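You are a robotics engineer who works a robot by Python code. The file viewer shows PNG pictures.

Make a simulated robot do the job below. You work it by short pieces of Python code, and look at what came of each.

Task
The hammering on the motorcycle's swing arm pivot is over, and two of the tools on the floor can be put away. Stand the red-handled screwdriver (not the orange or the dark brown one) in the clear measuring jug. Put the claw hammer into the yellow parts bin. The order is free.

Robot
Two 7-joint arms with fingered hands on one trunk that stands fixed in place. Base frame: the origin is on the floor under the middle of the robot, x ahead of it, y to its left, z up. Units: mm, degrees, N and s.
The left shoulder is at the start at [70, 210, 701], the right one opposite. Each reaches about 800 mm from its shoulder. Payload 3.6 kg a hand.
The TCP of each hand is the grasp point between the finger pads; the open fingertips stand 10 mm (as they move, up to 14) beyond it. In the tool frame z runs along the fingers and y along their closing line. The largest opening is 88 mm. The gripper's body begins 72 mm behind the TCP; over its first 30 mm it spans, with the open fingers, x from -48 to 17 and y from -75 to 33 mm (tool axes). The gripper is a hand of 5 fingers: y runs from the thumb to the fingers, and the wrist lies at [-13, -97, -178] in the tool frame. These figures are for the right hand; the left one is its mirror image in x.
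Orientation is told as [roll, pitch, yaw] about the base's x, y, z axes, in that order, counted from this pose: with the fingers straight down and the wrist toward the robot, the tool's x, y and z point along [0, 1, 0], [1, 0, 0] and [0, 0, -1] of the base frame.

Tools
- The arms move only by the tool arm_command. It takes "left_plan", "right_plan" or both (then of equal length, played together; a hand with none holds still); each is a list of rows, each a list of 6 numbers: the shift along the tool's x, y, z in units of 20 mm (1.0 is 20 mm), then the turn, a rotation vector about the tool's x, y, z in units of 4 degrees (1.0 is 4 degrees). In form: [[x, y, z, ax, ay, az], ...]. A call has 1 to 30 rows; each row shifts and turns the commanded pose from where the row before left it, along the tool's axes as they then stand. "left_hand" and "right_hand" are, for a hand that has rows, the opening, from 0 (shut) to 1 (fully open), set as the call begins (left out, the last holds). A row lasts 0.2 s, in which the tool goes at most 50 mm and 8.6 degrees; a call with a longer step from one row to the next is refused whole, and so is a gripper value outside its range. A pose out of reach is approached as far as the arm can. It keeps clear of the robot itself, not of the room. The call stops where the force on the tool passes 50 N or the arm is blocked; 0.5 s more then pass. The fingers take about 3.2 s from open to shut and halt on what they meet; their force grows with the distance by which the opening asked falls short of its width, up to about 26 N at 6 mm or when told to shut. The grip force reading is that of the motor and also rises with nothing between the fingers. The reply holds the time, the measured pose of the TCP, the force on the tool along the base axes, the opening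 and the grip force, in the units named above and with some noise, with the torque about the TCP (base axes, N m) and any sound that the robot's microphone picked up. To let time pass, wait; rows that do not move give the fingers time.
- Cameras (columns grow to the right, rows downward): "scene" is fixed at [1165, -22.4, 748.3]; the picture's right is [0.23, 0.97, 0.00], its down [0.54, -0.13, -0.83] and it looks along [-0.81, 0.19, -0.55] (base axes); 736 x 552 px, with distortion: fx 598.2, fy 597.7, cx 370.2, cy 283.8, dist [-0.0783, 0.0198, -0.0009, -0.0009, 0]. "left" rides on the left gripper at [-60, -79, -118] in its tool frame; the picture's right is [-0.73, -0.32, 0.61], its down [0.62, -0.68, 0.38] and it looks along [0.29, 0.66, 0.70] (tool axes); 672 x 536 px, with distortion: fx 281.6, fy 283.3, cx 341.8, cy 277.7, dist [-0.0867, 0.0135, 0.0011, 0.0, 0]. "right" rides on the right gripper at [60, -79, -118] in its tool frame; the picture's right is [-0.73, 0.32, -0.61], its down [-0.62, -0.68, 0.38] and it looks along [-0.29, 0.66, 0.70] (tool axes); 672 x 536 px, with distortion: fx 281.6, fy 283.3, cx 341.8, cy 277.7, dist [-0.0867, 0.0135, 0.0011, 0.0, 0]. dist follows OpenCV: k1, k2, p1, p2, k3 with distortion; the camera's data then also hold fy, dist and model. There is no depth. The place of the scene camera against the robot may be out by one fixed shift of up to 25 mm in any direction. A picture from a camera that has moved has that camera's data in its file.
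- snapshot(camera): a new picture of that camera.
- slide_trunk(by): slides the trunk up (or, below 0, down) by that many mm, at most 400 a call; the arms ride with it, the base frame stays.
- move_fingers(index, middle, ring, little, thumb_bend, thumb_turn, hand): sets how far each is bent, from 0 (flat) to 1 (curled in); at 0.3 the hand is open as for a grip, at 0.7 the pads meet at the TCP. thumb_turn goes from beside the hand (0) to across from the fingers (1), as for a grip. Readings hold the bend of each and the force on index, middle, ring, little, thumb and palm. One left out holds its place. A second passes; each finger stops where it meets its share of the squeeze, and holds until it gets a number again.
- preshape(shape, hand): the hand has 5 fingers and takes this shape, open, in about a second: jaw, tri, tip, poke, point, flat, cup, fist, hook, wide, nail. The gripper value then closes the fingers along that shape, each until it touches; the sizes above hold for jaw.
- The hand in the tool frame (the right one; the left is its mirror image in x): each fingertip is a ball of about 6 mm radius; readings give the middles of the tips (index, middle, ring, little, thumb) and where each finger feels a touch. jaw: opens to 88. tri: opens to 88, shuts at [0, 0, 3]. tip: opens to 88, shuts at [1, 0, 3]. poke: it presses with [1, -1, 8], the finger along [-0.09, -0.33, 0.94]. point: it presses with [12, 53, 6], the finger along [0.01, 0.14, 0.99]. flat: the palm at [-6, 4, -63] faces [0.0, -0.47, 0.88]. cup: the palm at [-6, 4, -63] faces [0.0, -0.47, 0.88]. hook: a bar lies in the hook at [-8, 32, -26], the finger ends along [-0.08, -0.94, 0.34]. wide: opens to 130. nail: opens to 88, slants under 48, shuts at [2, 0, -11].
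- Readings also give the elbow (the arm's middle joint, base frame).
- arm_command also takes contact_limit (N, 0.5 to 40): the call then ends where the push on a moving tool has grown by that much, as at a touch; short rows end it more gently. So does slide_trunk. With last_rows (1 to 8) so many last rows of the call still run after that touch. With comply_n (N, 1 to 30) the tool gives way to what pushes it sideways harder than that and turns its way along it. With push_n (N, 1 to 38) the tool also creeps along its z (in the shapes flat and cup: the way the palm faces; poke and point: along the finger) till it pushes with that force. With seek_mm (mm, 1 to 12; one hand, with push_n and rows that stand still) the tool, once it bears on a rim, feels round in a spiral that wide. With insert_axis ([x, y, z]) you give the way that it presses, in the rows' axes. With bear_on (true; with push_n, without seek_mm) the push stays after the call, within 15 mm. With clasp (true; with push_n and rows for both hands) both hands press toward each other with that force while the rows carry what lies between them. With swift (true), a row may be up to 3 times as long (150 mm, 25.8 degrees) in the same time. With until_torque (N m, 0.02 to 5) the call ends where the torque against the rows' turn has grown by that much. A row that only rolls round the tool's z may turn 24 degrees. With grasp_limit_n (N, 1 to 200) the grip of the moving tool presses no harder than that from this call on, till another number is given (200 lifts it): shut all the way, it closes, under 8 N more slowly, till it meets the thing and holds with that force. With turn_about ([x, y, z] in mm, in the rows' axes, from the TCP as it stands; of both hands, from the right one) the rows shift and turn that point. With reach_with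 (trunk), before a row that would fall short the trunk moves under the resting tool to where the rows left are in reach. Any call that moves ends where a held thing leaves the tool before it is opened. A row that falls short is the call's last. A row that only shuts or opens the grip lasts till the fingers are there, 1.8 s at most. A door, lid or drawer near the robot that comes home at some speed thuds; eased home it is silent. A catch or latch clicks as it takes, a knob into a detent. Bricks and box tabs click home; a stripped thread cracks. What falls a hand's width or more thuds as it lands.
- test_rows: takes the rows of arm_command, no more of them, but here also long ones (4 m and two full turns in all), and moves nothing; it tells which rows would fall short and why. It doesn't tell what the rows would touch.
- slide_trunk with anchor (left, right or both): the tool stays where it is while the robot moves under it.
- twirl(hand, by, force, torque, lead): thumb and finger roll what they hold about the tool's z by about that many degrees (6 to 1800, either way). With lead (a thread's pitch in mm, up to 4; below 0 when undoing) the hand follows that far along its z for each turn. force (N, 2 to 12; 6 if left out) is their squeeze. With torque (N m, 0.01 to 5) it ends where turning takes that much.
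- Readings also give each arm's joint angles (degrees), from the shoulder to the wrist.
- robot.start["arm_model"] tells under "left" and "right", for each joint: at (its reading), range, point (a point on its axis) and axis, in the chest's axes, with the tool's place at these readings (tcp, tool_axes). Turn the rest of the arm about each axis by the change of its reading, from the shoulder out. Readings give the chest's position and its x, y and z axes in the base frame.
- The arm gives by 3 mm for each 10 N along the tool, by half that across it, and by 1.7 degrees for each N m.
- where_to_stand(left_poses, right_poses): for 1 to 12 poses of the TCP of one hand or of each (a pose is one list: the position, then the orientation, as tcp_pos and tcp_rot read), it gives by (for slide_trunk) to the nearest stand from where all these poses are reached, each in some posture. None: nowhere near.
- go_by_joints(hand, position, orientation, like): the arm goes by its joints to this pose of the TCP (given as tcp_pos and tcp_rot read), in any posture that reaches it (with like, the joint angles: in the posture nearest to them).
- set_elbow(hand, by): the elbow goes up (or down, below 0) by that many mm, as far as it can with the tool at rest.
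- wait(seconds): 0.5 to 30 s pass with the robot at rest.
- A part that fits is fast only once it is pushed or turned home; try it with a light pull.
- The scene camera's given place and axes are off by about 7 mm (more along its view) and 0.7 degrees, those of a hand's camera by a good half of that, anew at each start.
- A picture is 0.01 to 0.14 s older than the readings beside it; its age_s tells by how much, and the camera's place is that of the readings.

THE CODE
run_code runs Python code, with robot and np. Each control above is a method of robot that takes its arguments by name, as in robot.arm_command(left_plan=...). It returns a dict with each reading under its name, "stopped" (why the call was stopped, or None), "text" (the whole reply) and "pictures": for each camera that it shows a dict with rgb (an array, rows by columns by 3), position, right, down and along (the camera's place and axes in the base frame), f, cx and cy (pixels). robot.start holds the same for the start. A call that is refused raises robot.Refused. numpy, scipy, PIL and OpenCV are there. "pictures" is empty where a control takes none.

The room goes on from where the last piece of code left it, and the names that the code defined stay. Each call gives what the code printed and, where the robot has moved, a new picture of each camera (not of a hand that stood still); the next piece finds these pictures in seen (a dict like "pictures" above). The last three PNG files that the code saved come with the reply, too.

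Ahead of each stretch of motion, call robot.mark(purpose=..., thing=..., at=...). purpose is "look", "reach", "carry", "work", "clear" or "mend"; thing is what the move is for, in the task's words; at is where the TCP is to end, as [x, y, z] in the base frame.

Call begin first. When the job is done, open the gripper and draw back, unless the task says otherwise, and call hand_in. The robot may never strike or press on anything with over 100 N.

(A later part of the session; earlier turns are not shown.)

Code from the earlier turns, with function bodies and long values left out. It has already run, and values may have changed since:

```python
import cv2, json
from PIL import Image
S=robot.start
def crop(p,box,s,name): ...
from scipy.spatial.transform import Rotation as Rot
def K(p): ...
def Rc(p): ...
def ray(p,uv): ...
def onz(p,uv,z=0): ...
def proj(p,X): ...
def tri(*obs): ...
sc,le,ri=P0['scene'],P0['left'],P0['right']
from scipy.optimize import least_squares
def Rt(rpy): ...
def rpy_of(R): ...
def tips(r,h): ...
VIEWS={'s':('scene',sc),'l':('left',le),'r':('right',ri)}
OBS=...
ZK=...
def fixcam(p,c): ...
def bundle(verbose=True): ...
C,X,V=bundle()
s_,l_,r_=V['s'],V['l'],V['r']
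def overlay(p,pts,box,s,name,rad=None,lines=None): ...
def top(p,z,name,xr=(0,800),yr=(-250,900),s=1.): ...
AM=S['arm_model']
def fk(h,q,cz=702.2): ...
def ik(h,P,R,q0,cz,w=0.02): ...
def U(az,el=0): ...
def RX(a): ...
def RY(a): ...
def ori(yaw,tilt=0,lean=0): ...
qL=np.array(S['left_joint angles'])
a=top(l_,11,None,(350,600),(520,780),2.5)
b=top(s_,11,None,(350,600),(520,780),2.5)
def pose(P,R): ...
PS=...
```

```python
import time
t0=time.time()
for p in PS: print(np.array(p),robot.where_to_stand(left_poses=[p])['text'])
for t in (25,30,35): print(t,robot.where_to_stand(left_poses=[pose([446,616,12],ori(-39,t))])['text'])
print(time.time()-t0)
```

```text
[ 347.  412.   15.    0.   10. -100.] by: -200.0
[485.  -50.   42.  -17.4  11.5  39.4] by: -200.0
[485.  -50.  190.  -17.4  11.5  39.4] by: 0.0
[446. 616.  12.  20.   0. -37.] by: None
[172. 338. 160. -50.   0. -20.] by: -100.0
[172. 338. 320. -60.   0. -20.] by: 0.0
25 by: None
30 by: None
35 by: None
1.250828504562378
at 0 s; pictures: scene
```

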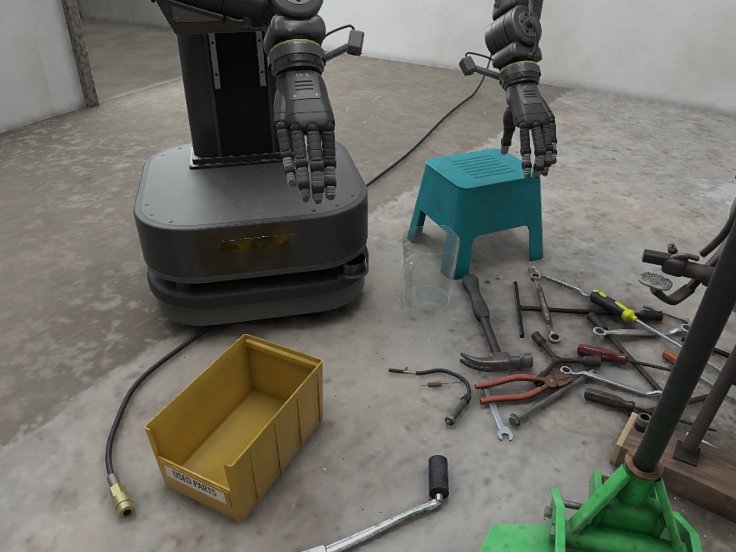

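```python
from scipy.interpolate import PchipInterpolator
def rows_from(P,R,poses):
    out=[]
    for p,r in poses:
        out.append([float(v) for v in np.r_[R.T@(np.array(p)-P)/20,np.degrees(Rot.from_matrix(R.T@r).as_rotvec())/4]]);P,R=np.array(p,float),r
    return out
def cur(r,h='left'): return np.array(r[h+'_tcp_pos'],float),Rt(r[h+'_tcp_rot'])
P,R=cur(S)
for dz in (200,220,235):
  for t in (10,15,20,25,30):
    print(dz,t,robot.test_rows(left_plan=rows_from(P,R,[([446,616,12+dz],ori(-39,t))]))['text'])
```

```text
200 10 left hand would fall short: row 1 (row 1: the arm is stretched; short by 17.0 mm and 3.0 degrees; the last pose is in reach with the trunk moved by -50.0 mm; with reach_with the robot looks for a place from which the rows are in reach)
left fingertips at the last pose, as now bent (base frame): [[480.0, 581.0, 210.0], [490.0, 591.0, 212.0], [498.0, 601.0, 217.0], [503.0, 610.0, 235.0], [407.0, 647.0, 212.0]]
200 15 left hand would fall short: row 1 (row 1: the arm is stretched; short by 6.0 mm and 1.0 degrees; the last pose is in reach with the trunk moved by -150.0 mm; with reach_with the robot looks for a place from which the rows are in reach)
left fingertips at the last pose, as now bent (base frame): [[481.0, 581.0, 210.0], [490.0, 591.0, 213.0], [498.0, 601.0, 219.0], [502.0, 609.0, 238.0], [407.0, 647.0, 212.0]]
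200 20 every row is in reach
left fingertips at the last pose, as now bent (base frame): [[481.0, 581.0, 210.0], [490.0, 591.0, 214.0], [498.0, 600.0, 221.0], [500.0, 607.0, 241.0], [407.0, 647.0, 212.0]]
200 25 every row is in reach
left fingertips at the last pose, as now bent (base frame): [[481.0, 581.0, 209.0], [490.0, 591.0, 214.0], [497.0, 600.0, 223.0], [499.0, 605.0, 243.0], [407.0, 647.0, 212.0]]
200 30 every row is in reach
left fingertips at the last pose, as now bent (base frame): [[481.0, 582.0, 209.0], [490.0, 591.0, 215.0], [497.0, 599.0, 225.0], [497.0, 603.0, 245.0], [407.0, 647.0, 212.0]]
220 10 left hand would fall short: row 1 (row 1: the arm is stretched; short by 8.0 mm and 1.0 degrees; the last pose is in reach with the trunk moved by -150.0 mm; with reach_with the robot looks for a place from which the rows are in reach)
left fingertips at the last pose, as now bent (base frame): [[480.0, 581.0, 230.0], [490.0, 591.0, 232.0], [498.0, 601.0, 237.0], [503.0, 610.0, 255.0], [407.0, 647.0, 232.0]]
220 15 every row is in reach
left fingertips at the last pose, as now bent (base frame): [[481.0, 581.0, 230.0], [490.0, 591.0, 233.0], [498.0, 601.0, 239.0], [502.0, 609.0, 258.0], [407.0, 647.0, 232.0]]
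220 20 every row is in reach
left fingertips at the last pose, as now bent (base frame): [[481.0, 581.0, 230.0], [490.0, 591.0, 234.0], [498.0, 600.0, 241.0], [500.0, 607.0, 261.0], [407.0, 647.0, 232.0]]
220 25 every row is in reach
left fingertips at the last pose, as now bent (base frame): [[481.0, 581.0, 229.0], [490.0, 591.0, 234.0], [497.0, 600.0, 243.0], [499.0, 605.0, 263.0], [407.0, 647.0, 232.0]]
220 30 every row is in reach
left fingertips at the last pose, as now bent (base frame): [[481.0, 582.0, 229.0], [490.0, 591.0, 235.0], [497.0, 599.0, 245.0], [497.0, 603.0, 265.0], [407.0, 647.0, 232.0]]
235 10 every row is in reach
left fingertips at the last pose, as now bent (base frame): [[480.0, 581.0, 245.0], [490.0, 591.0, 247.0], [498.0, 601.0, 252.0], [503.0, 610.0, 270.0], [407.0, 647.0, 247.0]]
235 15 every row is in reach
left fingertips at the last pose, as now bent (base frame): [[481.0, 581.0, 245.0], [490.0, 591.0, 248.0], [498.0, 601.0, 254.0], [502.0, 609.0, 273.0], [407.0, 647.0, 247.0]]
235 20 every row is in reach
left fingertips at the last pose, as now bent (base frame): [[481.0, 581.0, 245.0], [490.0, 591.0, 249.0], [498.0, 600.0, 256.0], [500.0, 607.0, 276.0], [407.0, 647.0, 247.0]]
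235 25 every row is in reach
left fingertips at the last pose, as now bent (base frame): [[481.0, 581.0, 244.0], [490.0, 591.0, 249.0], [497.0, 600.0, 258.0], [499.0, 605.0, 278.0], [407.0, 647.0, 247.0]]
235 30 every row is in reach
left fingertips at the last pose, as now bent (base frame): [[481.0, 582.0, 244.0], [490.0, 591.0, 250.0], [497.0, 599.0, 260.0], [497.0, 603.0, 280.0], [407.0, 647.0, 247.0]]
at 0 s; pictures: scene
```

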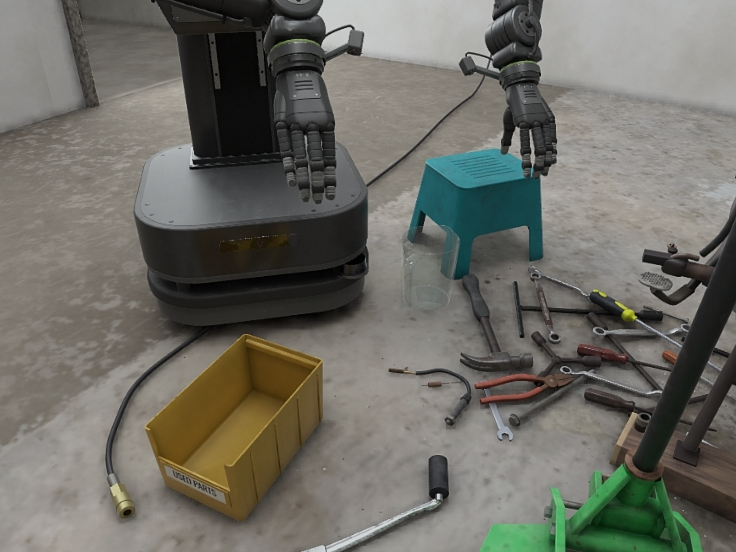

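```python
robot.mark(purpose="reach",thing="claw hammer",at=[339,419,152])
r=robot.slide_trunk(by=-220);print(r['text'])
```

```text
t: 3.1
left_tcp_pos: [338.0, 417.0, 152.9]
left_tcp_rot: [-0.1, 0.1, 0.0]
left_force: [-0.7, -0.5, 0.8]
left_ft_torque: [0.01, -0.04, 0.01]
left_gripper_width: 87.8
left_gripper_force: 0.0
left_shape: jaw
left_bend: [0.3, 0.3, 0.3, 0.3, 0.3, 0.97]
left_finger forces: [0.1, 0.0, 0.0, 0.0, 0.0, 0.0]
left_fingertips: [[-4.6, 49.0, 2.1], [9.4, 50.4, 2.9], [22.8, 50.2, -0.2], [35.7, 48.8, -16.0], [0.4, -50.1, 0.4]]
left_joint angles: [40.0, 105.1, -83.2, 127.3, 24.2, -23.9, 69.5]
left_elbow: [36.7, 512.1, 525.0]
right_tcp_pos: [516.5, 71.3, 230.9]
right_tcp_rot: [-0.1, 0.1, 0.1]
right_force: [1.1, -0.2, 0.6]
right_ft_torque: [-0.02, -0.01, 0.0]
right_gripper_width: 88.0
right_gripper_force: 0.2
right_shape: jaw
right_bend: [0.3, 0.3, 0.3, 0.3, 0.3, 0.97]
right_finger forces: [0.0, 0.1, 0.1, 0.1, 0.0, 0.0]
right_fingertips: [[4.8, 49.5, 2.5], [-9.3, 49.6, 3.6], [-22.6, 51.0, -0.4], [-35.6, 47.9, -16.0], [-0.2, -50.2, 0.5]]
right_joint angles: [95.1, 6.0, -109.3, 94.8, -125.1, 73.2, -80.4]
right_elbow: [377.6, -215.2, 502.0]
trunk travel left (down, up): [-17.0, 923.0]
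chest position: [1.2, 0.7, 484.0]
chest axes: [[1.0, 0.0, -0.0021], [0.0, 1.0, -0.0017], [0.0021, 0.0017, 1.0]]
at 3 s; pictures: scene, right, left
```

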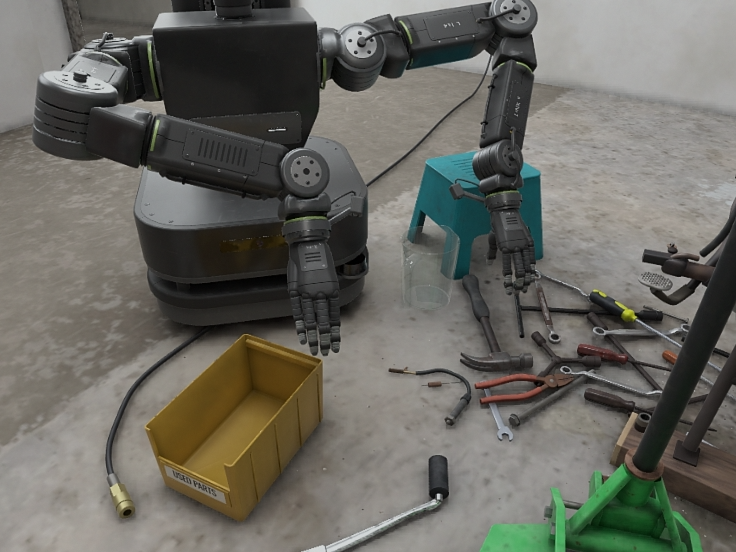

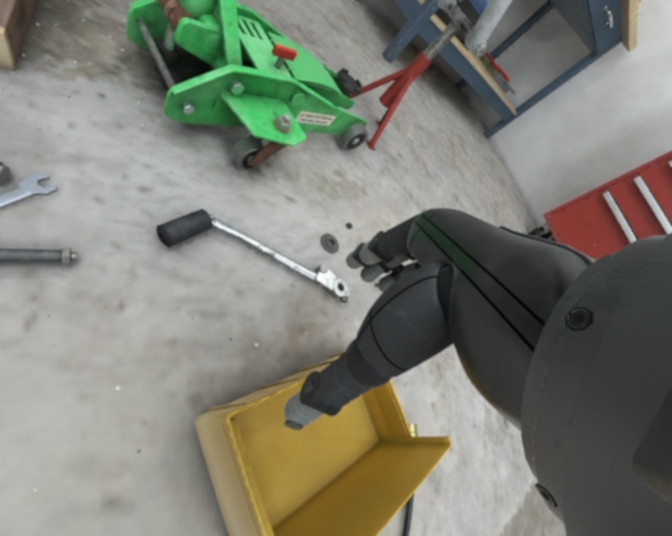

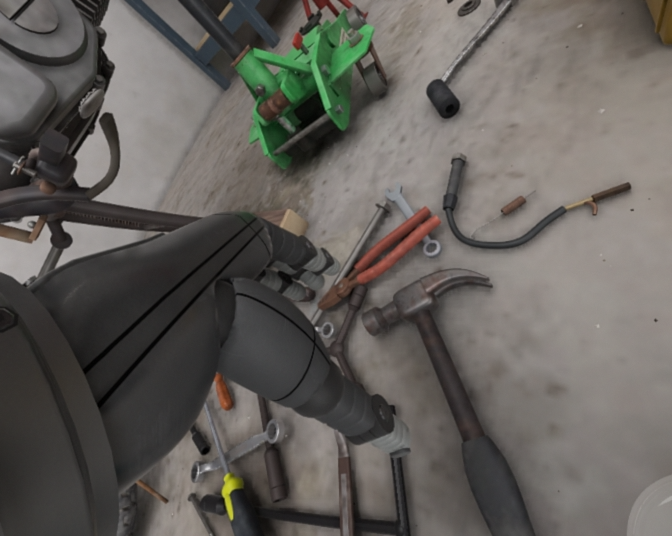

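```python
P1=dict(seen)
l1=fixcam(P1['left'],C['left']);r1=fixcam(P1['right'],C['right'])
overlay(l1,list(X.values()),(300,90,672,460),3,'a.png')
crop(l1,(0,60,200,280),5,'b.png')
overlay(r1,list(X.values()),(0,160,470,536),2.5,'c.png')
for n,x in X.items():print(n,proj(l1,x)[0],proj(r1,x)[0])
```

```text
Traceback (most recent call last):
  File "code13", line 6, in <module>
    overlay(r1,list(X.values()),(0,160,470,536),2.5,'c.png')
    ~~~~~~~^^^^^^^^^^^^^^^^^^^^^^^^^^^^^^^^^^^^^^^^^^^^^^^^^
  File "code5", line 9, in overlay
    uv=proj(p,X_)[0];cv2.circle(im,f(uv),2,(0,255,0),-1)
                     ~~~~~~~~~~^^^^^^^^^^^^^^^^^^^^^^^^^
cv2.error: OpenCV(4.12.0) :-1: error: (-5:Bad argument) in function 'circle'
> Overload resolution failed:
>  - Can't parse 'center'. Sequence item with index 0 has a wrong type
>  - Can't parse 'center'. Sequence item with index 0 has a wrong type
at 3 s; pictures: a.png, b.png, c.png
```

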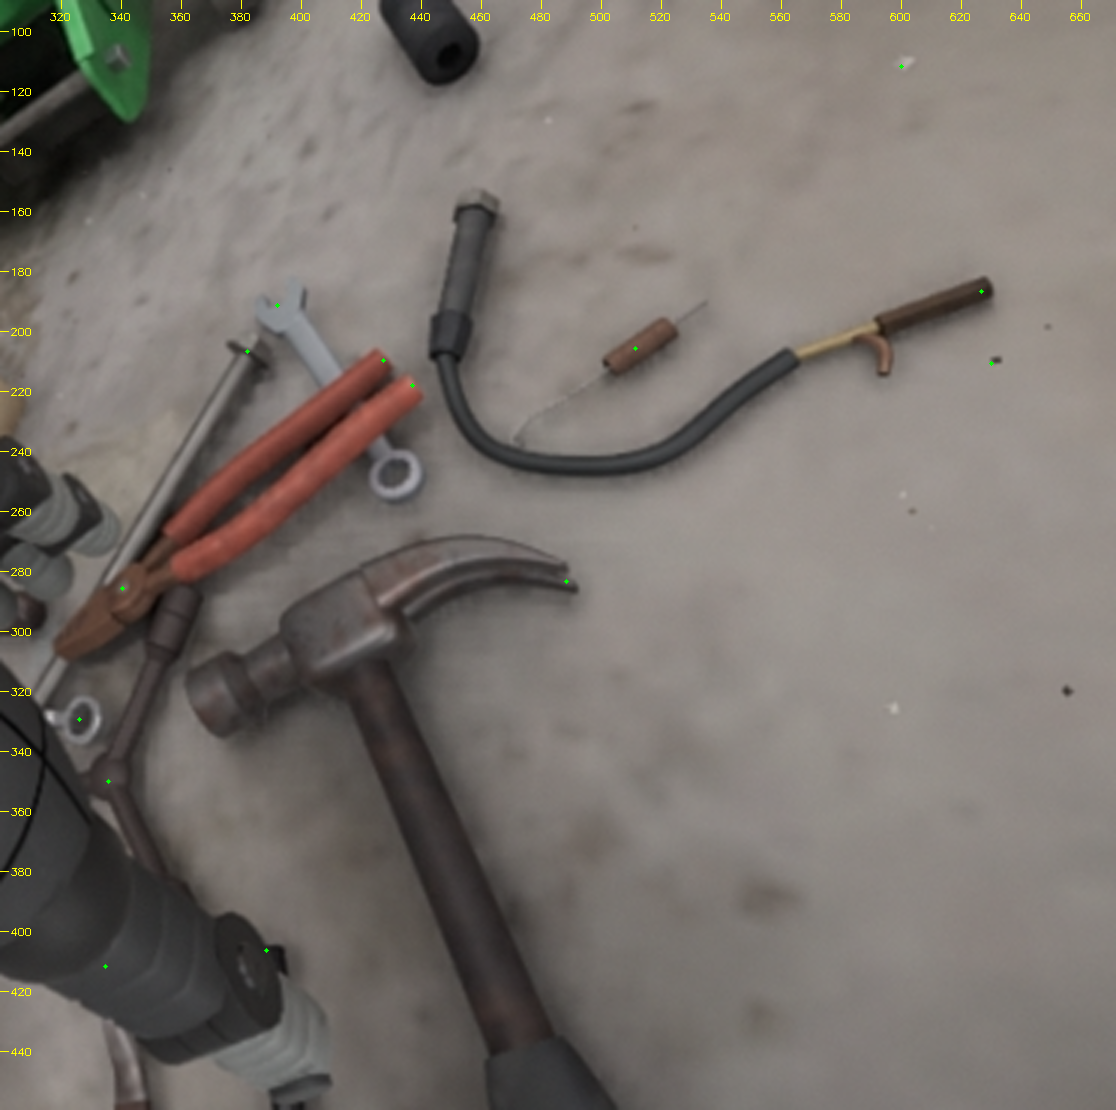

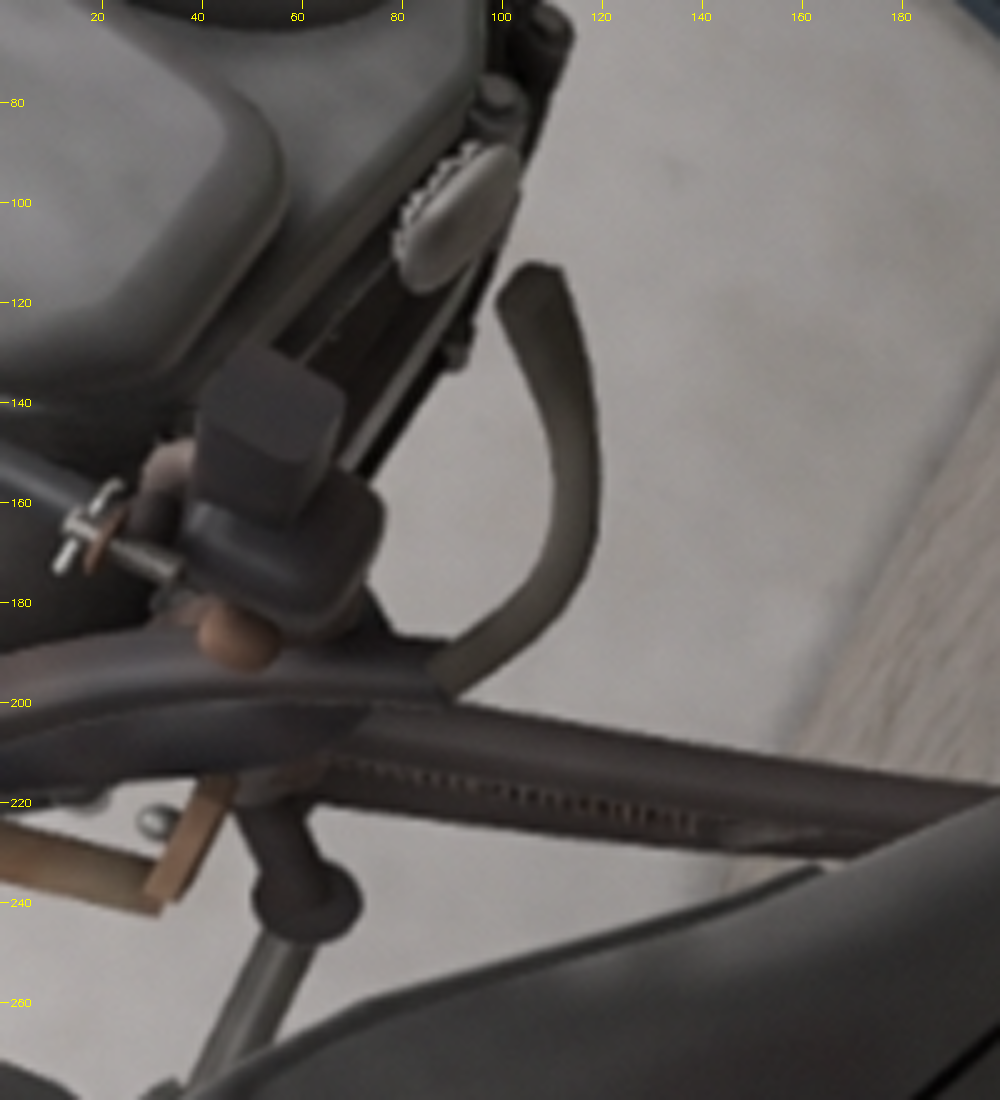

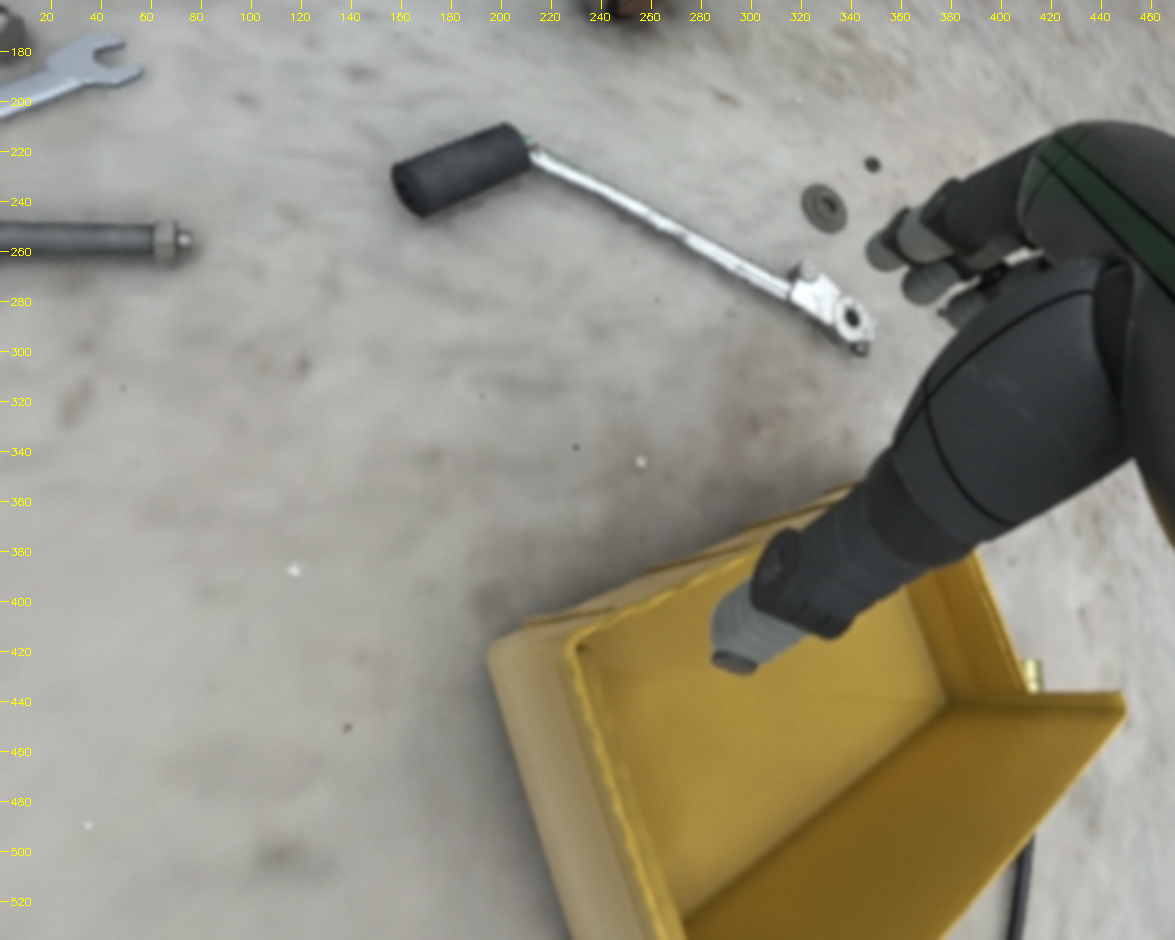

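```python
def overlay(p,pts,box,s,name,rad=None,lines=None):
    crop(p,box,s,name);im=np.array(Image.open(name));x0,y0=box[:2]
    f=lambda uv:(int(np.clip((uv[0]-x0+.5)*s,-9999,9999)),int(np.clip((uv[1]-y0+.5)*s,-9999,9999)))
    for X_ in pts:
        uv=proj(p,X_)[0];cv2.circle(im,f(uv),2,(0,255,0),-1)
        if rad: cv2.circle(im,f(uv),abs(int(s*p['f']*rad/np.dot(X_-p['position'],p['along']))),(0,255,0),1)
    for L in (lines or []):
        U_=proj(p,L)
        for a,b in zip(U_[:-1],U_[1:]):cv2.line(im,f(a),f(b),(255,0,255),1)
    Image.fromarray(im).save(name)
VIEWS['l1']=('left',P1['left']);VIEWS['r1']=('right',P1['right'])
for n,uv in {'speck2':(601.5,110.3),'speck4':(631.5,209.5),'cap':(512.7,204.8),'ring2':(326.7,329.3),'plier pivot':(340.5,285.5),'Yhub':(335.5,349.5)}.items():OBS[n]['l1']=uv
for n,uv in {'speck1':(256,344.2),'speck2':(117,387.4),'speck3':(138.2,450.5),'washer':(329.3,242.7),'nut':(348.4,225),'hole':(340.2,286.5),'binA':(228,418.5),'binC':(449,442)}.items():OBS[n]['r1']=uv
OBS['speck5']={'l':(617.6,367),'l1':(655.2,319.8)};ZK['speck5']=(0,.5)
OBS['speck6']={'l':(586.3,368),'l1':(597.3,325.5)};ZK['speck6']=(0,.5)
OBS['ring3']={'l':(481.3,308.5),'l1':(431.7,247.3)}
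C,X,V=bundle();s_,l_,r_,l1,r1=[V[k] for k in ('s','l','r','l1','r1')]
print('peg end',tri((s_,(643,255)),(l1,(54,140))),'pedal',tri((s_,(655,281)),(l1,(89,101))))
for z in (13,16):print(z,[onz(l1,u,z) for u in [(423,320),(472,437)]],[onz(s_,u,z) for u in [(495,350),(484.5,318)]])
# smooth path through waypoints (x,y,z,yaw,tilt,lean)
def path(W,vmax=35,wmax=7,n=None):
    W=np.array(W,float);d=[0]
    for a,b in zip(W[:-1],W[1:]):
        d.append(d[-1]+max(np.linalg.norm(b[:3]-a[:3])/vmax,np.degrees(Rot.from_matrix(ori(*a[3:]).T@ori(*b[3:])).magnitude())/wmax,1e-3))
    f=PchipInterpolator(d,W);n=n or int(np.ceil(d[-1]*1.1))+3
    v=np.minimum(1,np.minimum(np.arange(1,n+1),np.arange(n,0,-1))/3.5);u=np.cumsum(v)/v.sum()*d[-1]
    return [(w[:3],ori(*w[3:])) for w in f(u)]
def stepinfo(rows):
    a=np.array(rows);return len(a),round(np.linalg.norm(a[:,:3],axis=1).max()*20,1),round(np.linalg.norm(a[:,3:],axis=1).max()*4,1)
PL,RL=cur(r);PR,RR=cur(r,'right')
pl=path([[*PL,0,0,0],[352,412,60,-98,0,10]]);pr=path([[*PR,0,0,0],[500,-150,240,0,0,0],[430,-350,250,0,0,0]],n=len(pl))
rl,rr=rows_from(PL,RL,pl),rows_from(PR,RR,pr);print(stepinfo(rl),stepinfo(rr))
print(robot.test_rows(left_plan=rl,right_plan=rr)['text'])
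WC=[[352,412,14,-98,0,10],[365,410,100,-98,-6,10],[400,380,180,-85,-15,10],[470,190,200,-20,-17,11],[485,-50,185,43,-17,12],[485,-50,42,43,-17,12]]
full=pl[3::4]+[pl[-1]]+[(np.array(WC[0][:3]),ori(*WC[0][3:]))]+path(WC,n=22)
fr=pr[3::4]+[pr[-1]];fr+=[fr[-1]]*(len(full)-len(fr))
print(robot.test_rows(left_plan=rows_from(PL,RL,full),right_plan=rows_from(PR,RR,fr))['text'])
```

```text
rms 0.49829430665095936
scene [12.91, 21.44, 3.62, 0.39, -0.38, -0.38]
left [-1.37, 0.97, 8.93, 0.01, -0.23, 0.23]
right [0.19, 1.33, -2.39, -0.3, 0.08, -0.3]
Yhub [425.8 513.7   9. ] [0.1, 0.5, 0.3]
ring1 [364.3 540.1  10.4] [0.2, 0.1]
ring2 [456.8 515.8   9.3] [0.1, 0.3, 0.1]
plier pivot [487.4 469.2  20. ] [0.1, 0.3, 0.2]
bolthead [553.1 370.8  12.2] [0.3, 0.2, 0.3]
clawtip [381.2 339.8  11.1] [0.1, 0.1]
Tend [341.6 482.2   4.6] [0.2, 0.1]
Tjoin [251.9 516.8   6.9] [0.1, 0.0]
cap [434.4 272.4   4.6] [0.4, 0.5, 0.3, 0.1]
wire end [378.6 203.3   3. ] [0.4, 0.2, 0.3]
wr [571.3 347.7   4.8] [0.3, 0.3, 0.5]
speck1 [573.9  52.8  -0. ] [0.1, 0.1, 0.4, 0.3]
speck2 [457.  147.5   0.1] [0.2, 0.2, 0.2, 0.4]
speck3 [421.4  96.4  -0. ] [0.1, 0.1, 0.1, 0.1]
speck4 [362.3 217.4   0. ] [0.1, 0.2, 0.2]
washer [805.   37.3   2.3] [0.4, 0.2, 0.2]
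nut [879.3  22.2   3.5] [0.2, 0.1, 0.2]
hole [728.7 -12.9  16.9] [0.1, 0.1, 0.2]
binA [467.3  70.5 124.4] [0.5, 1.3, 0.2, 1.0]
binB [376.2 -42.4 125.6] [0.6, 0.4]
binC [ 556.9 -185.7  125. ] [0.6, 0.1, 0.5]
binD [646.3 -72.9 122.8] [0.2, 0.1, 0.1]
pl1 [471.2 333.1  19.9] [0.5, 1.0, 0.7]
pl2 [498.6 333.   10. ] [0.5, 0.4, 0.5]
speck5 [290.5 272.9   0. ] [0.2, 0.1]
speck6 [307.6 301.9  -0. ] [0.2, 0.1]
ring3 [457.8 358.3   3.1] [0.4, 0.3]
peg end (array([558.1, 524.5, 307.7]), array([0.1, 0.1])) pedal (array([619.6, 502.5, 306.6]), array([1., 1.]))
13 [array([389.6, 408.3,  13. ]), array([286. , 424.8,  13. ])] [array([379.9, 409. ,  13. ]), array([280. , 427.5,  13. ])]
16 [array([388.2, 407.8,  16. ]), array([285.7, 424.1,  16. ])] [array([383.2, 407.2,  16. ]), array([283.8, 425.7,  16. ])]
(19, np.float64(5.7), np.float64(6.0)) (19, np.float64(27.0), np.float64(0.2))
every row is in reach
left fingertips at the last pose, as now bent (base frame): [[341.0, 366.0, 49.0], [355.0, 363.0, 48.0], [368.0, 361.0, 51.0], [381.0, 358.0, 67.0], [359.0, 462.0, 68.0]]
right fingertips at the last pose, as now bent (base frame): [[479.0, -344.0, 246.0], [480.0, -358.0, 245.0], [480.0, -372.0, 248.0], [478.0, -385.0, 264.0], [380.0, -349.0, 247.0]]
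every row is in reach
left fingertips at the last pose, as now bent (base frame): [[526.0, -22.0, 31.0], [518.0, -12.0, 26.0], [508.0, -1.0, 25.0], [498.0, 12.0, 36.0], [448.0, -80.0, 50.0]]
right fingertips at the last pose, as now bent (base frame): [[479.0, -344.0, 246.0], [480.0, -358.0, 245.0], [480.0, -372.0, 248.0], [478.0, -385.0, 264.0], [380.0, -349.0, 247.0]]
at 3 s; pictures: scene
```

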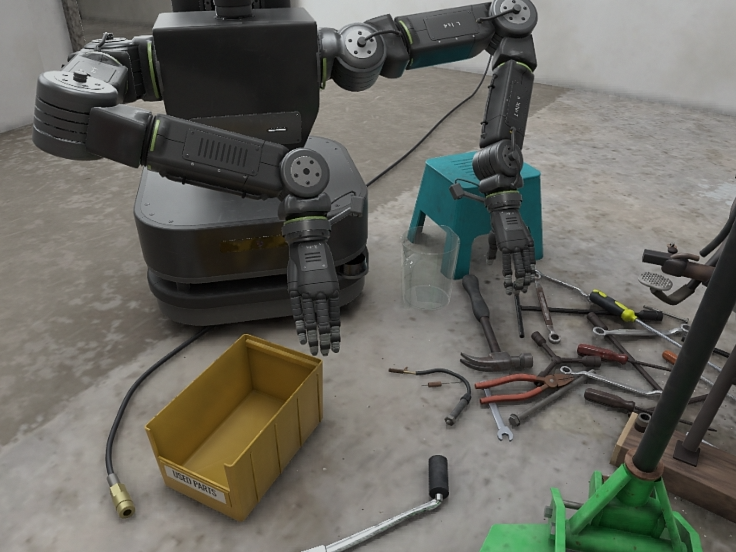

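```python
def show(r,h='left'):
    print('stopped:',r['stopped']);print('\n'.join(l for l in r['text'].split('\n') if not l.startswith(('right_' if h=='left' else 'left_','chest axes','trunk'))))
WG=[352,413.5,55,-99,0,10]
pl=path([[*PL,0,0,0],WG])
robot.mark(purpose="reach",thing="claw hammer",at=WG[:3])
r=robot.arm_command(left_plan=rows_from(PL,RL,pl),right_plan=rows_from(PR,RR,path([[*PR,0,0,0],[500,-150,240,0,0,0],[430,-350,250,0,0,0]],n=len(pl))),left_hand=0.45)
print(r['text'])
```

```text
t: 7.8
left_tcp_pos: [351.7, 414.4, 54.1]
left_tcp_rot: [0.0, 10.0, -99.0]
left_force: [-0.6, 0.3, -0.8]
left_ft_torque: [0.01, 0.0, 0.01]
left_gripper_width: 39.8
left_gripper_force: 0.1
left_shape: jaw
left_bend: [0.52, 0.52, 0.52, 0.52, 0.5, 1.0]
left_finger forces: [0.0, 0.1, 0.1, 0.0, 0.0, 0.0]
left_fingertips: [[-4.5, 26.8, 3.2], [9.2, 25.4, 3.0], [23.4, 26.2, 0.6], [35.9, 28.2, -10.3], [-0.2, -26.3, 1.3]]
left_joint angles: [26.0, 76.4, -57.8, 89.4, 107.2, -61.4, -102.1]
left_elbow: [125.2, 505.7, 403.6]
right_tcp_pos: [429.5, -351.2, 248.5]
right_tcp_rot: [0.0, 0.1, 0.1]
right_force: [0.5, 1.2, 0.2]
right_ft_torque: [0.01, 0.0, -0.01]
right_gripper_width: 88.0
right_gripper_force: 0.1
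right_shape: jaw
right_bend: [0.3, 0.3, 0.3, 0.3, 0.3, 0.97]
right_finger forces: [0.0, 0.0, 0.0, 0.0, 0.1, 0.1]
right_fingertips: [[4.8, 49.5, 2.5], [-9.3, 49.6, 3.6], [-22.6, 51.0, -0.4], [-35.6, 47.9, -16.0], [-0.2, -50.2, 0.5]]
right_joint angles: [109.4, 91.9, -120.4, 129.4, -124.7, 54.5, -131.3]
right_elbow: [89.4, -521.0, 468.6]
left joints allow a turn about the tool's z of: [140.0, -50.0]
right joints allow a turn about the tool's z of: [50.0, -20.0]
trunk travel left (down, up): [-17.0, 923.0]
chest position: [0.5, -0.3, 479.7]
chest axes: [[1.0, 0.0, -0.0015], [0.0, 1.0, -0.0001], [0.0015, 0.0001, 1.0]]
at 8 s; pictures: scene, right, left
```

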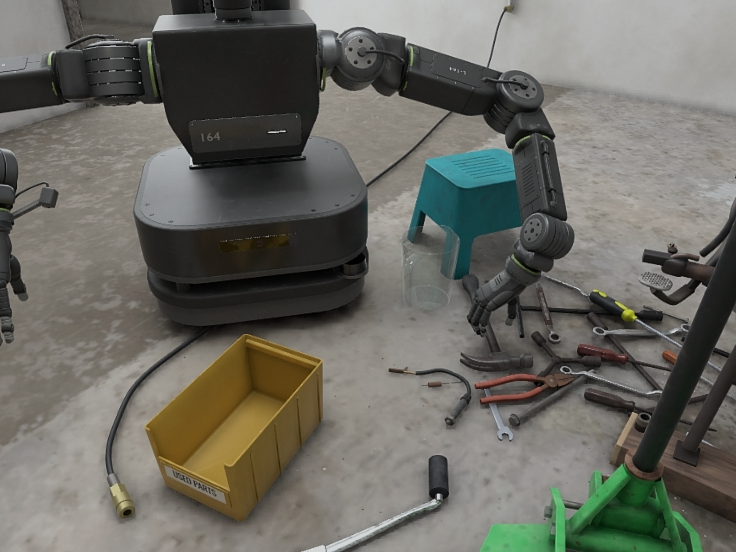

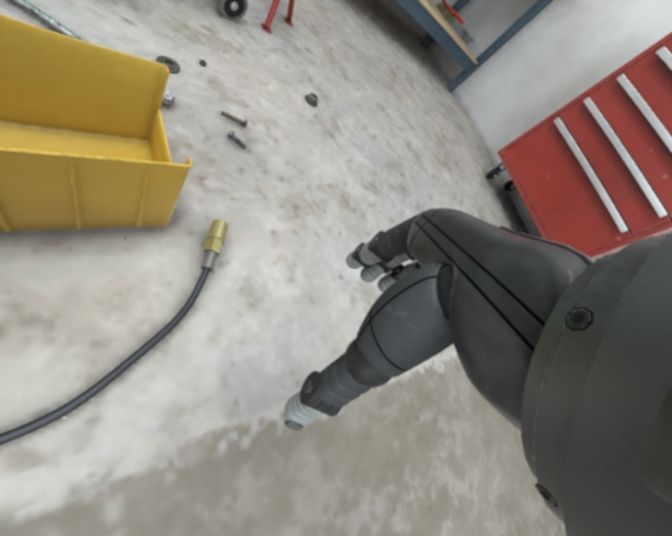

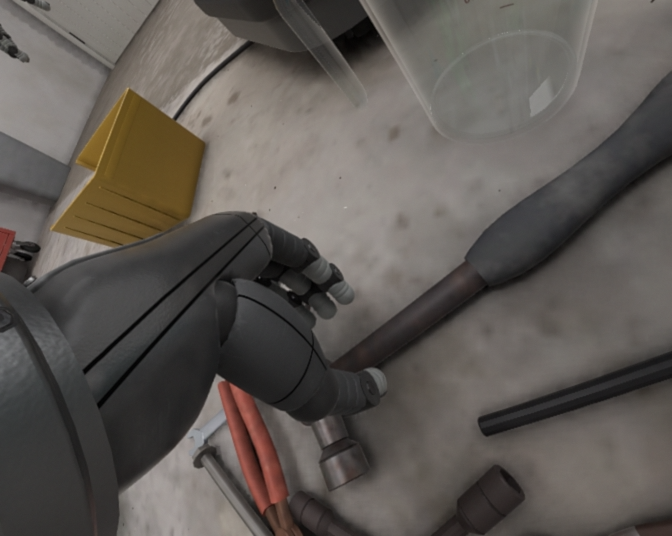

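```python
P2=dict(seen);VIEWS['l2']=('left',P2['left']);VIEWS['r2']=('right',P2['right'])
l2=fixcam(P2['left'],C['left'])
overlay(l2,[X[n] for n in X if np.dot(X[n]-l2['position'],l2['along'])>50],(0,0,672,536),2,'a.png',lines=[[[388,407.8,15],[286,424.5,15]]])
print(robot.test_rows(left_plan=rows_from(*cur(r),[(np.array(WC[0][:3]),ori(*WC[0][3:]))]+path(WC,n=29)))['text'])
print([ (z,onz(l2,(474,275),z),onz(l2,(360,358),z)) for z in (12,15,18)])
```

```text
every row is in reach
left fingertips at the last pose, as now bent (base frame): [[509.0, -38.0, 36.0], [500.0, -28.0, 32.0], [490.0, -17.0, 30.0], [483.0, -4.0, 35.0], [466.0, -67.0, 45.0]]
[(12, array([287.1, 424.3,  12. ]), array([372.5, 409.6,  12. ])), (15, array([287.4, 425.2,  15. ]), array([371.3, 410.8,  15. ])), (18, array([287.8, 426.1,  18. ]), array([370. , 411.9,  18. ]))]
at 8 s; pictures: scene, a.png
```

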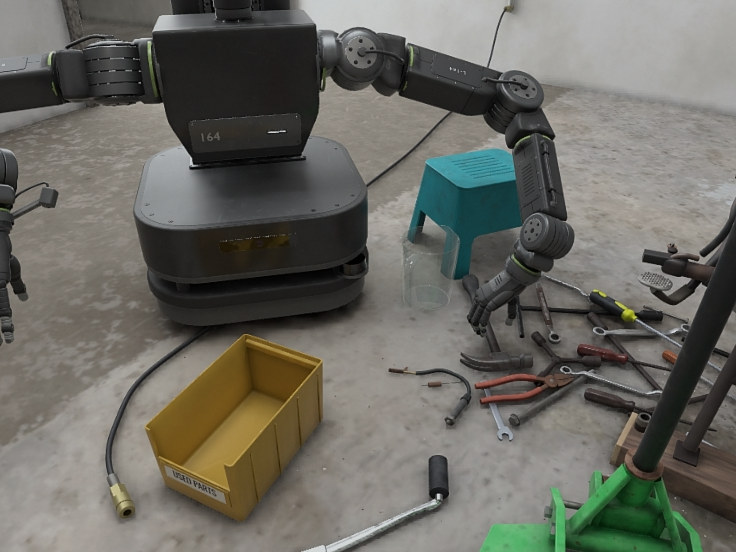

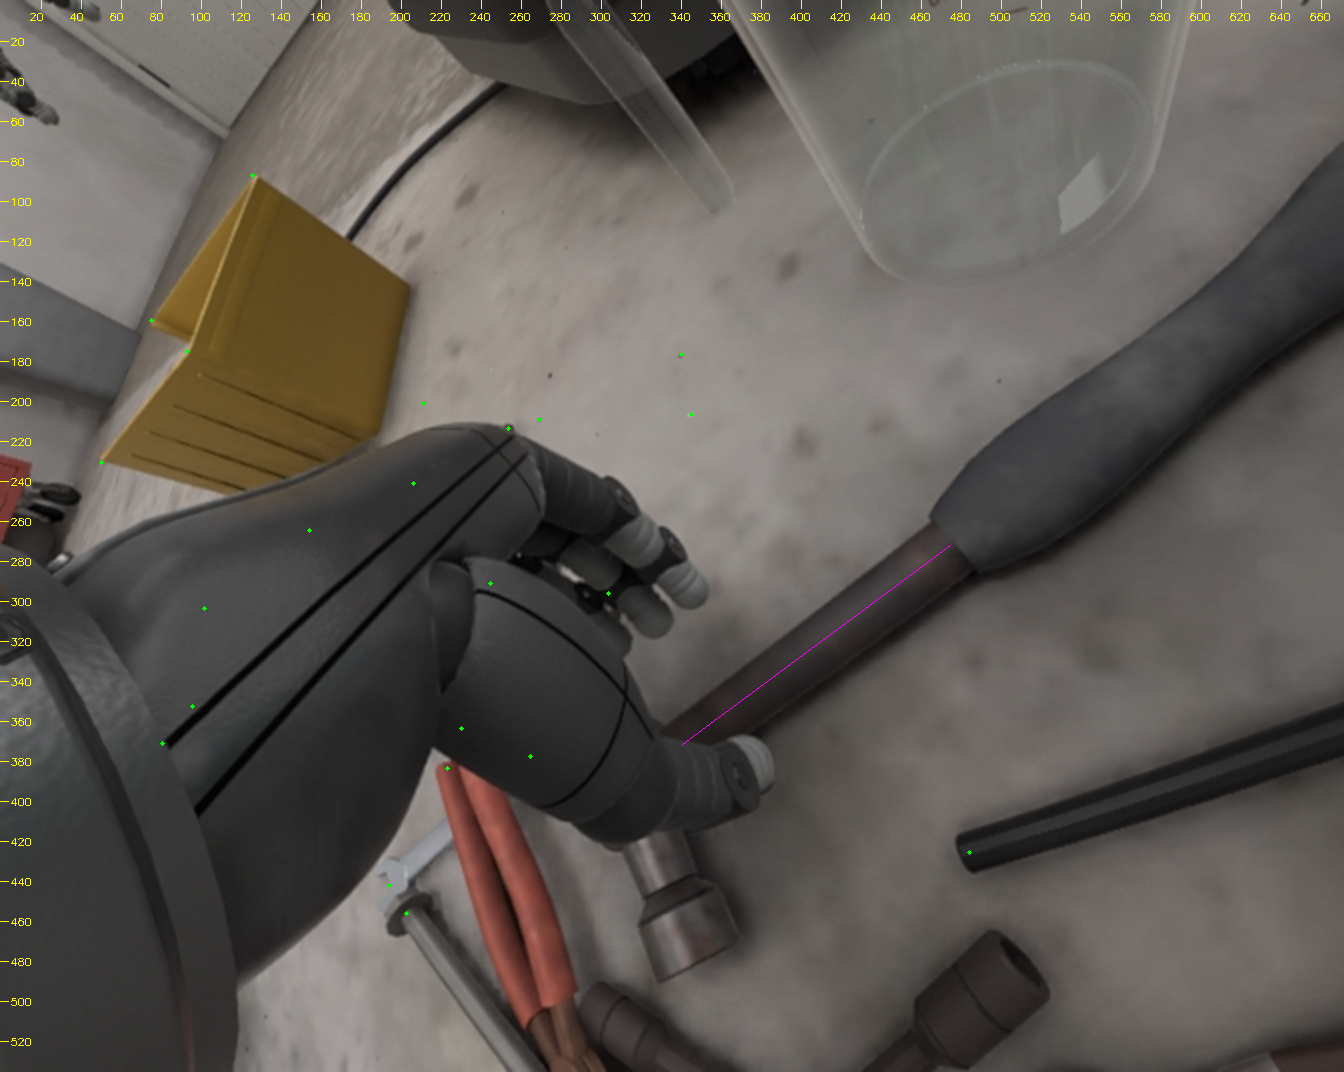

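```python
WH=[350,414.2,13.8,-99.5,0,8]
robot.mark(purpose="reach",thing="claw hammer",at=WH[:3])
def cmdpose(W): return np.array(W[:3],float),ori(*W[3:])
r=robot.arm_command(left_plan=rows_from(*cmdpose(WG),path([WG,WH],n=7)),left_hand=0.34,contact_limit=6)
show(r);print(tips(r,'left'))
if r['left_tcp_pos'][2]<17:
    r=robot.arm_command(left_plan=[[0]*6]*3,left_hand=0.0);show(r)
```

```text
stopped: None
t: 10.1
left_tcp_pos: [350.4, 416.1, 12.8]
left_tcp_rot: [0.3, 8.3, -99.5]
left_force: [-0.9, 0.4, -0.7]
left_ft_torque: [-0.01, 0.01, -0.01]
left_gripper_width: 30.7
left_gripper_force: 0.2
left_shape: jaw
left_bend: [0.57, 0.56, 0.56, 0.56, 0.56, 1.0]
left_finger forces: [0.0, 0.0, 0.0, 0.0, 0.0, 0.0]
left_fingertips: [[-5.6, 21.1, 2.7], [9.0, 20.7, 3.5], [23.3, 22.8, -0.2], [35.9, 23.1, -10.3], [-0.7, -21.2, 1.6]]
left_joint angles: [23.9, 70.8, -58.1, 81.1, 108.3, -60.6, -108.5]
left_elbow: [132.9, 492.3, 374.5]
left joints allow a turn about the tool's z of: [130.0, -50.0]
chest position: [0.6, -0.3, 479.7]
[[341.5 396.8   7.1]
 [356.  394.9   6.4]
 [369.6 390.    9.8]
 [381.7 386.1  19.8]
 [353.2 437.1  14.3]]
stopped: None
t: 12.7
left_tcp_pos: [350.3, 416.3, 12.5]
left_tcp_rot: [0.3, 8.3, -99.5]
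left_force: [0.9, 0.7, -1.3]
left_mean force: [-0.17, -0.46, 0.02]
left_ft_torque: [0.01, -0.01, -0.04]
left_gripper_width: 10.8
left_gripper_force: 25.9
left_shape: jaw
left_bend: [0.64, 0.65, 0.68, 0.71, 0.65, 1.0]
left_finger forces: [15.7, 6.6, 2.2, 0.1, 20.7, 0.1]
left_fingertips: [[0.0, 13.1, 2.8], [8.9, 10.9, 3.3], [23.0, 10.0, -0.9], [36.2, 7.1, -11.2], [-2.0, -10.3, 1.0]]
left_touch: [[-0.6, 10.7, 1.7], [7.8, 9.1, 0.9], [22.2, 6.3, -1.4], -, [-1.4, -6.0, 0.0]]
left_joint angles: [23.9, 70.8, -58.1, 81.1, 108.2, -60.6, -108.6]
left_elbow: [132.9, 492.3, 374.5]
left joints allow a turn about the tool's z of: [130.0, -50.0]
chest position: [0.8, -0.1, 479.7]
at 13 s; pictures: scene, left
```

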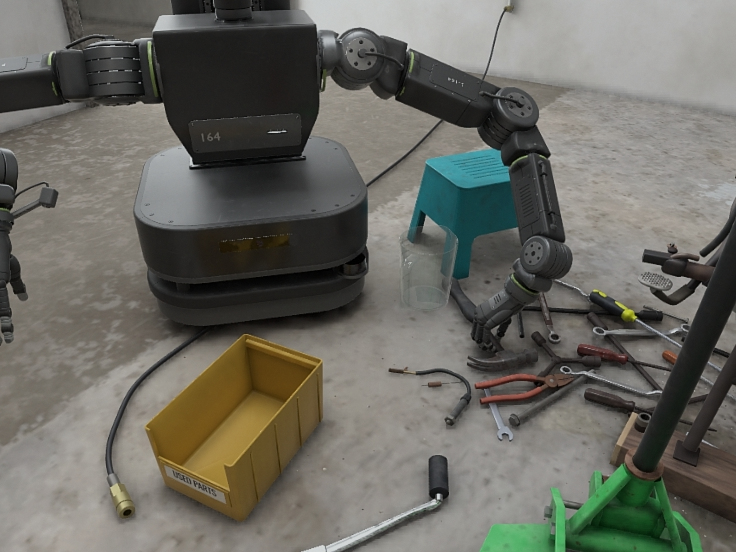

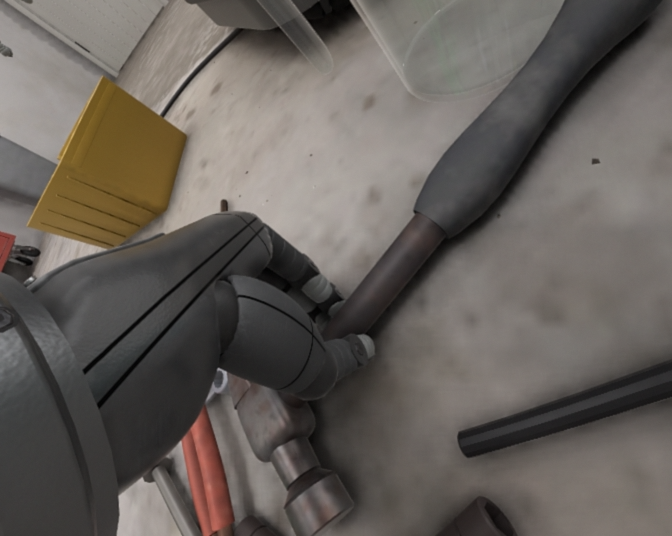

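```python
P3=dict(seen);l3=fixcam(P3['left'],C['left']);s3=fixcam(P3['scene'],C['scene'])
a=top(l3,15,None,(90,470),(260,510),2.2);b=top(s3,15,None,(90,470),(260,510),2.2);Image.fromarray(np.hstack([a,b])).save('a.png')
crop(s3,(385,210,565,390),6,'b.png')
overlay(l3,tips(r,'left'),(240,220,440,420),5,'c.png',6)
for z in (12,15,18):print(z,onz(l3,(428,226),z),onz(l3,(350,322),z))
```

```text
12 [285.9 407.4  12. ] [347.3 411.   12. ]
15 [286.3 409.2  15. ] [346.3 412.7  15. ]
18 [286.8 411.   18. ] [345.2 414.5  18. ]
at 13 s; pictures: a.png, b.png, c.png
```

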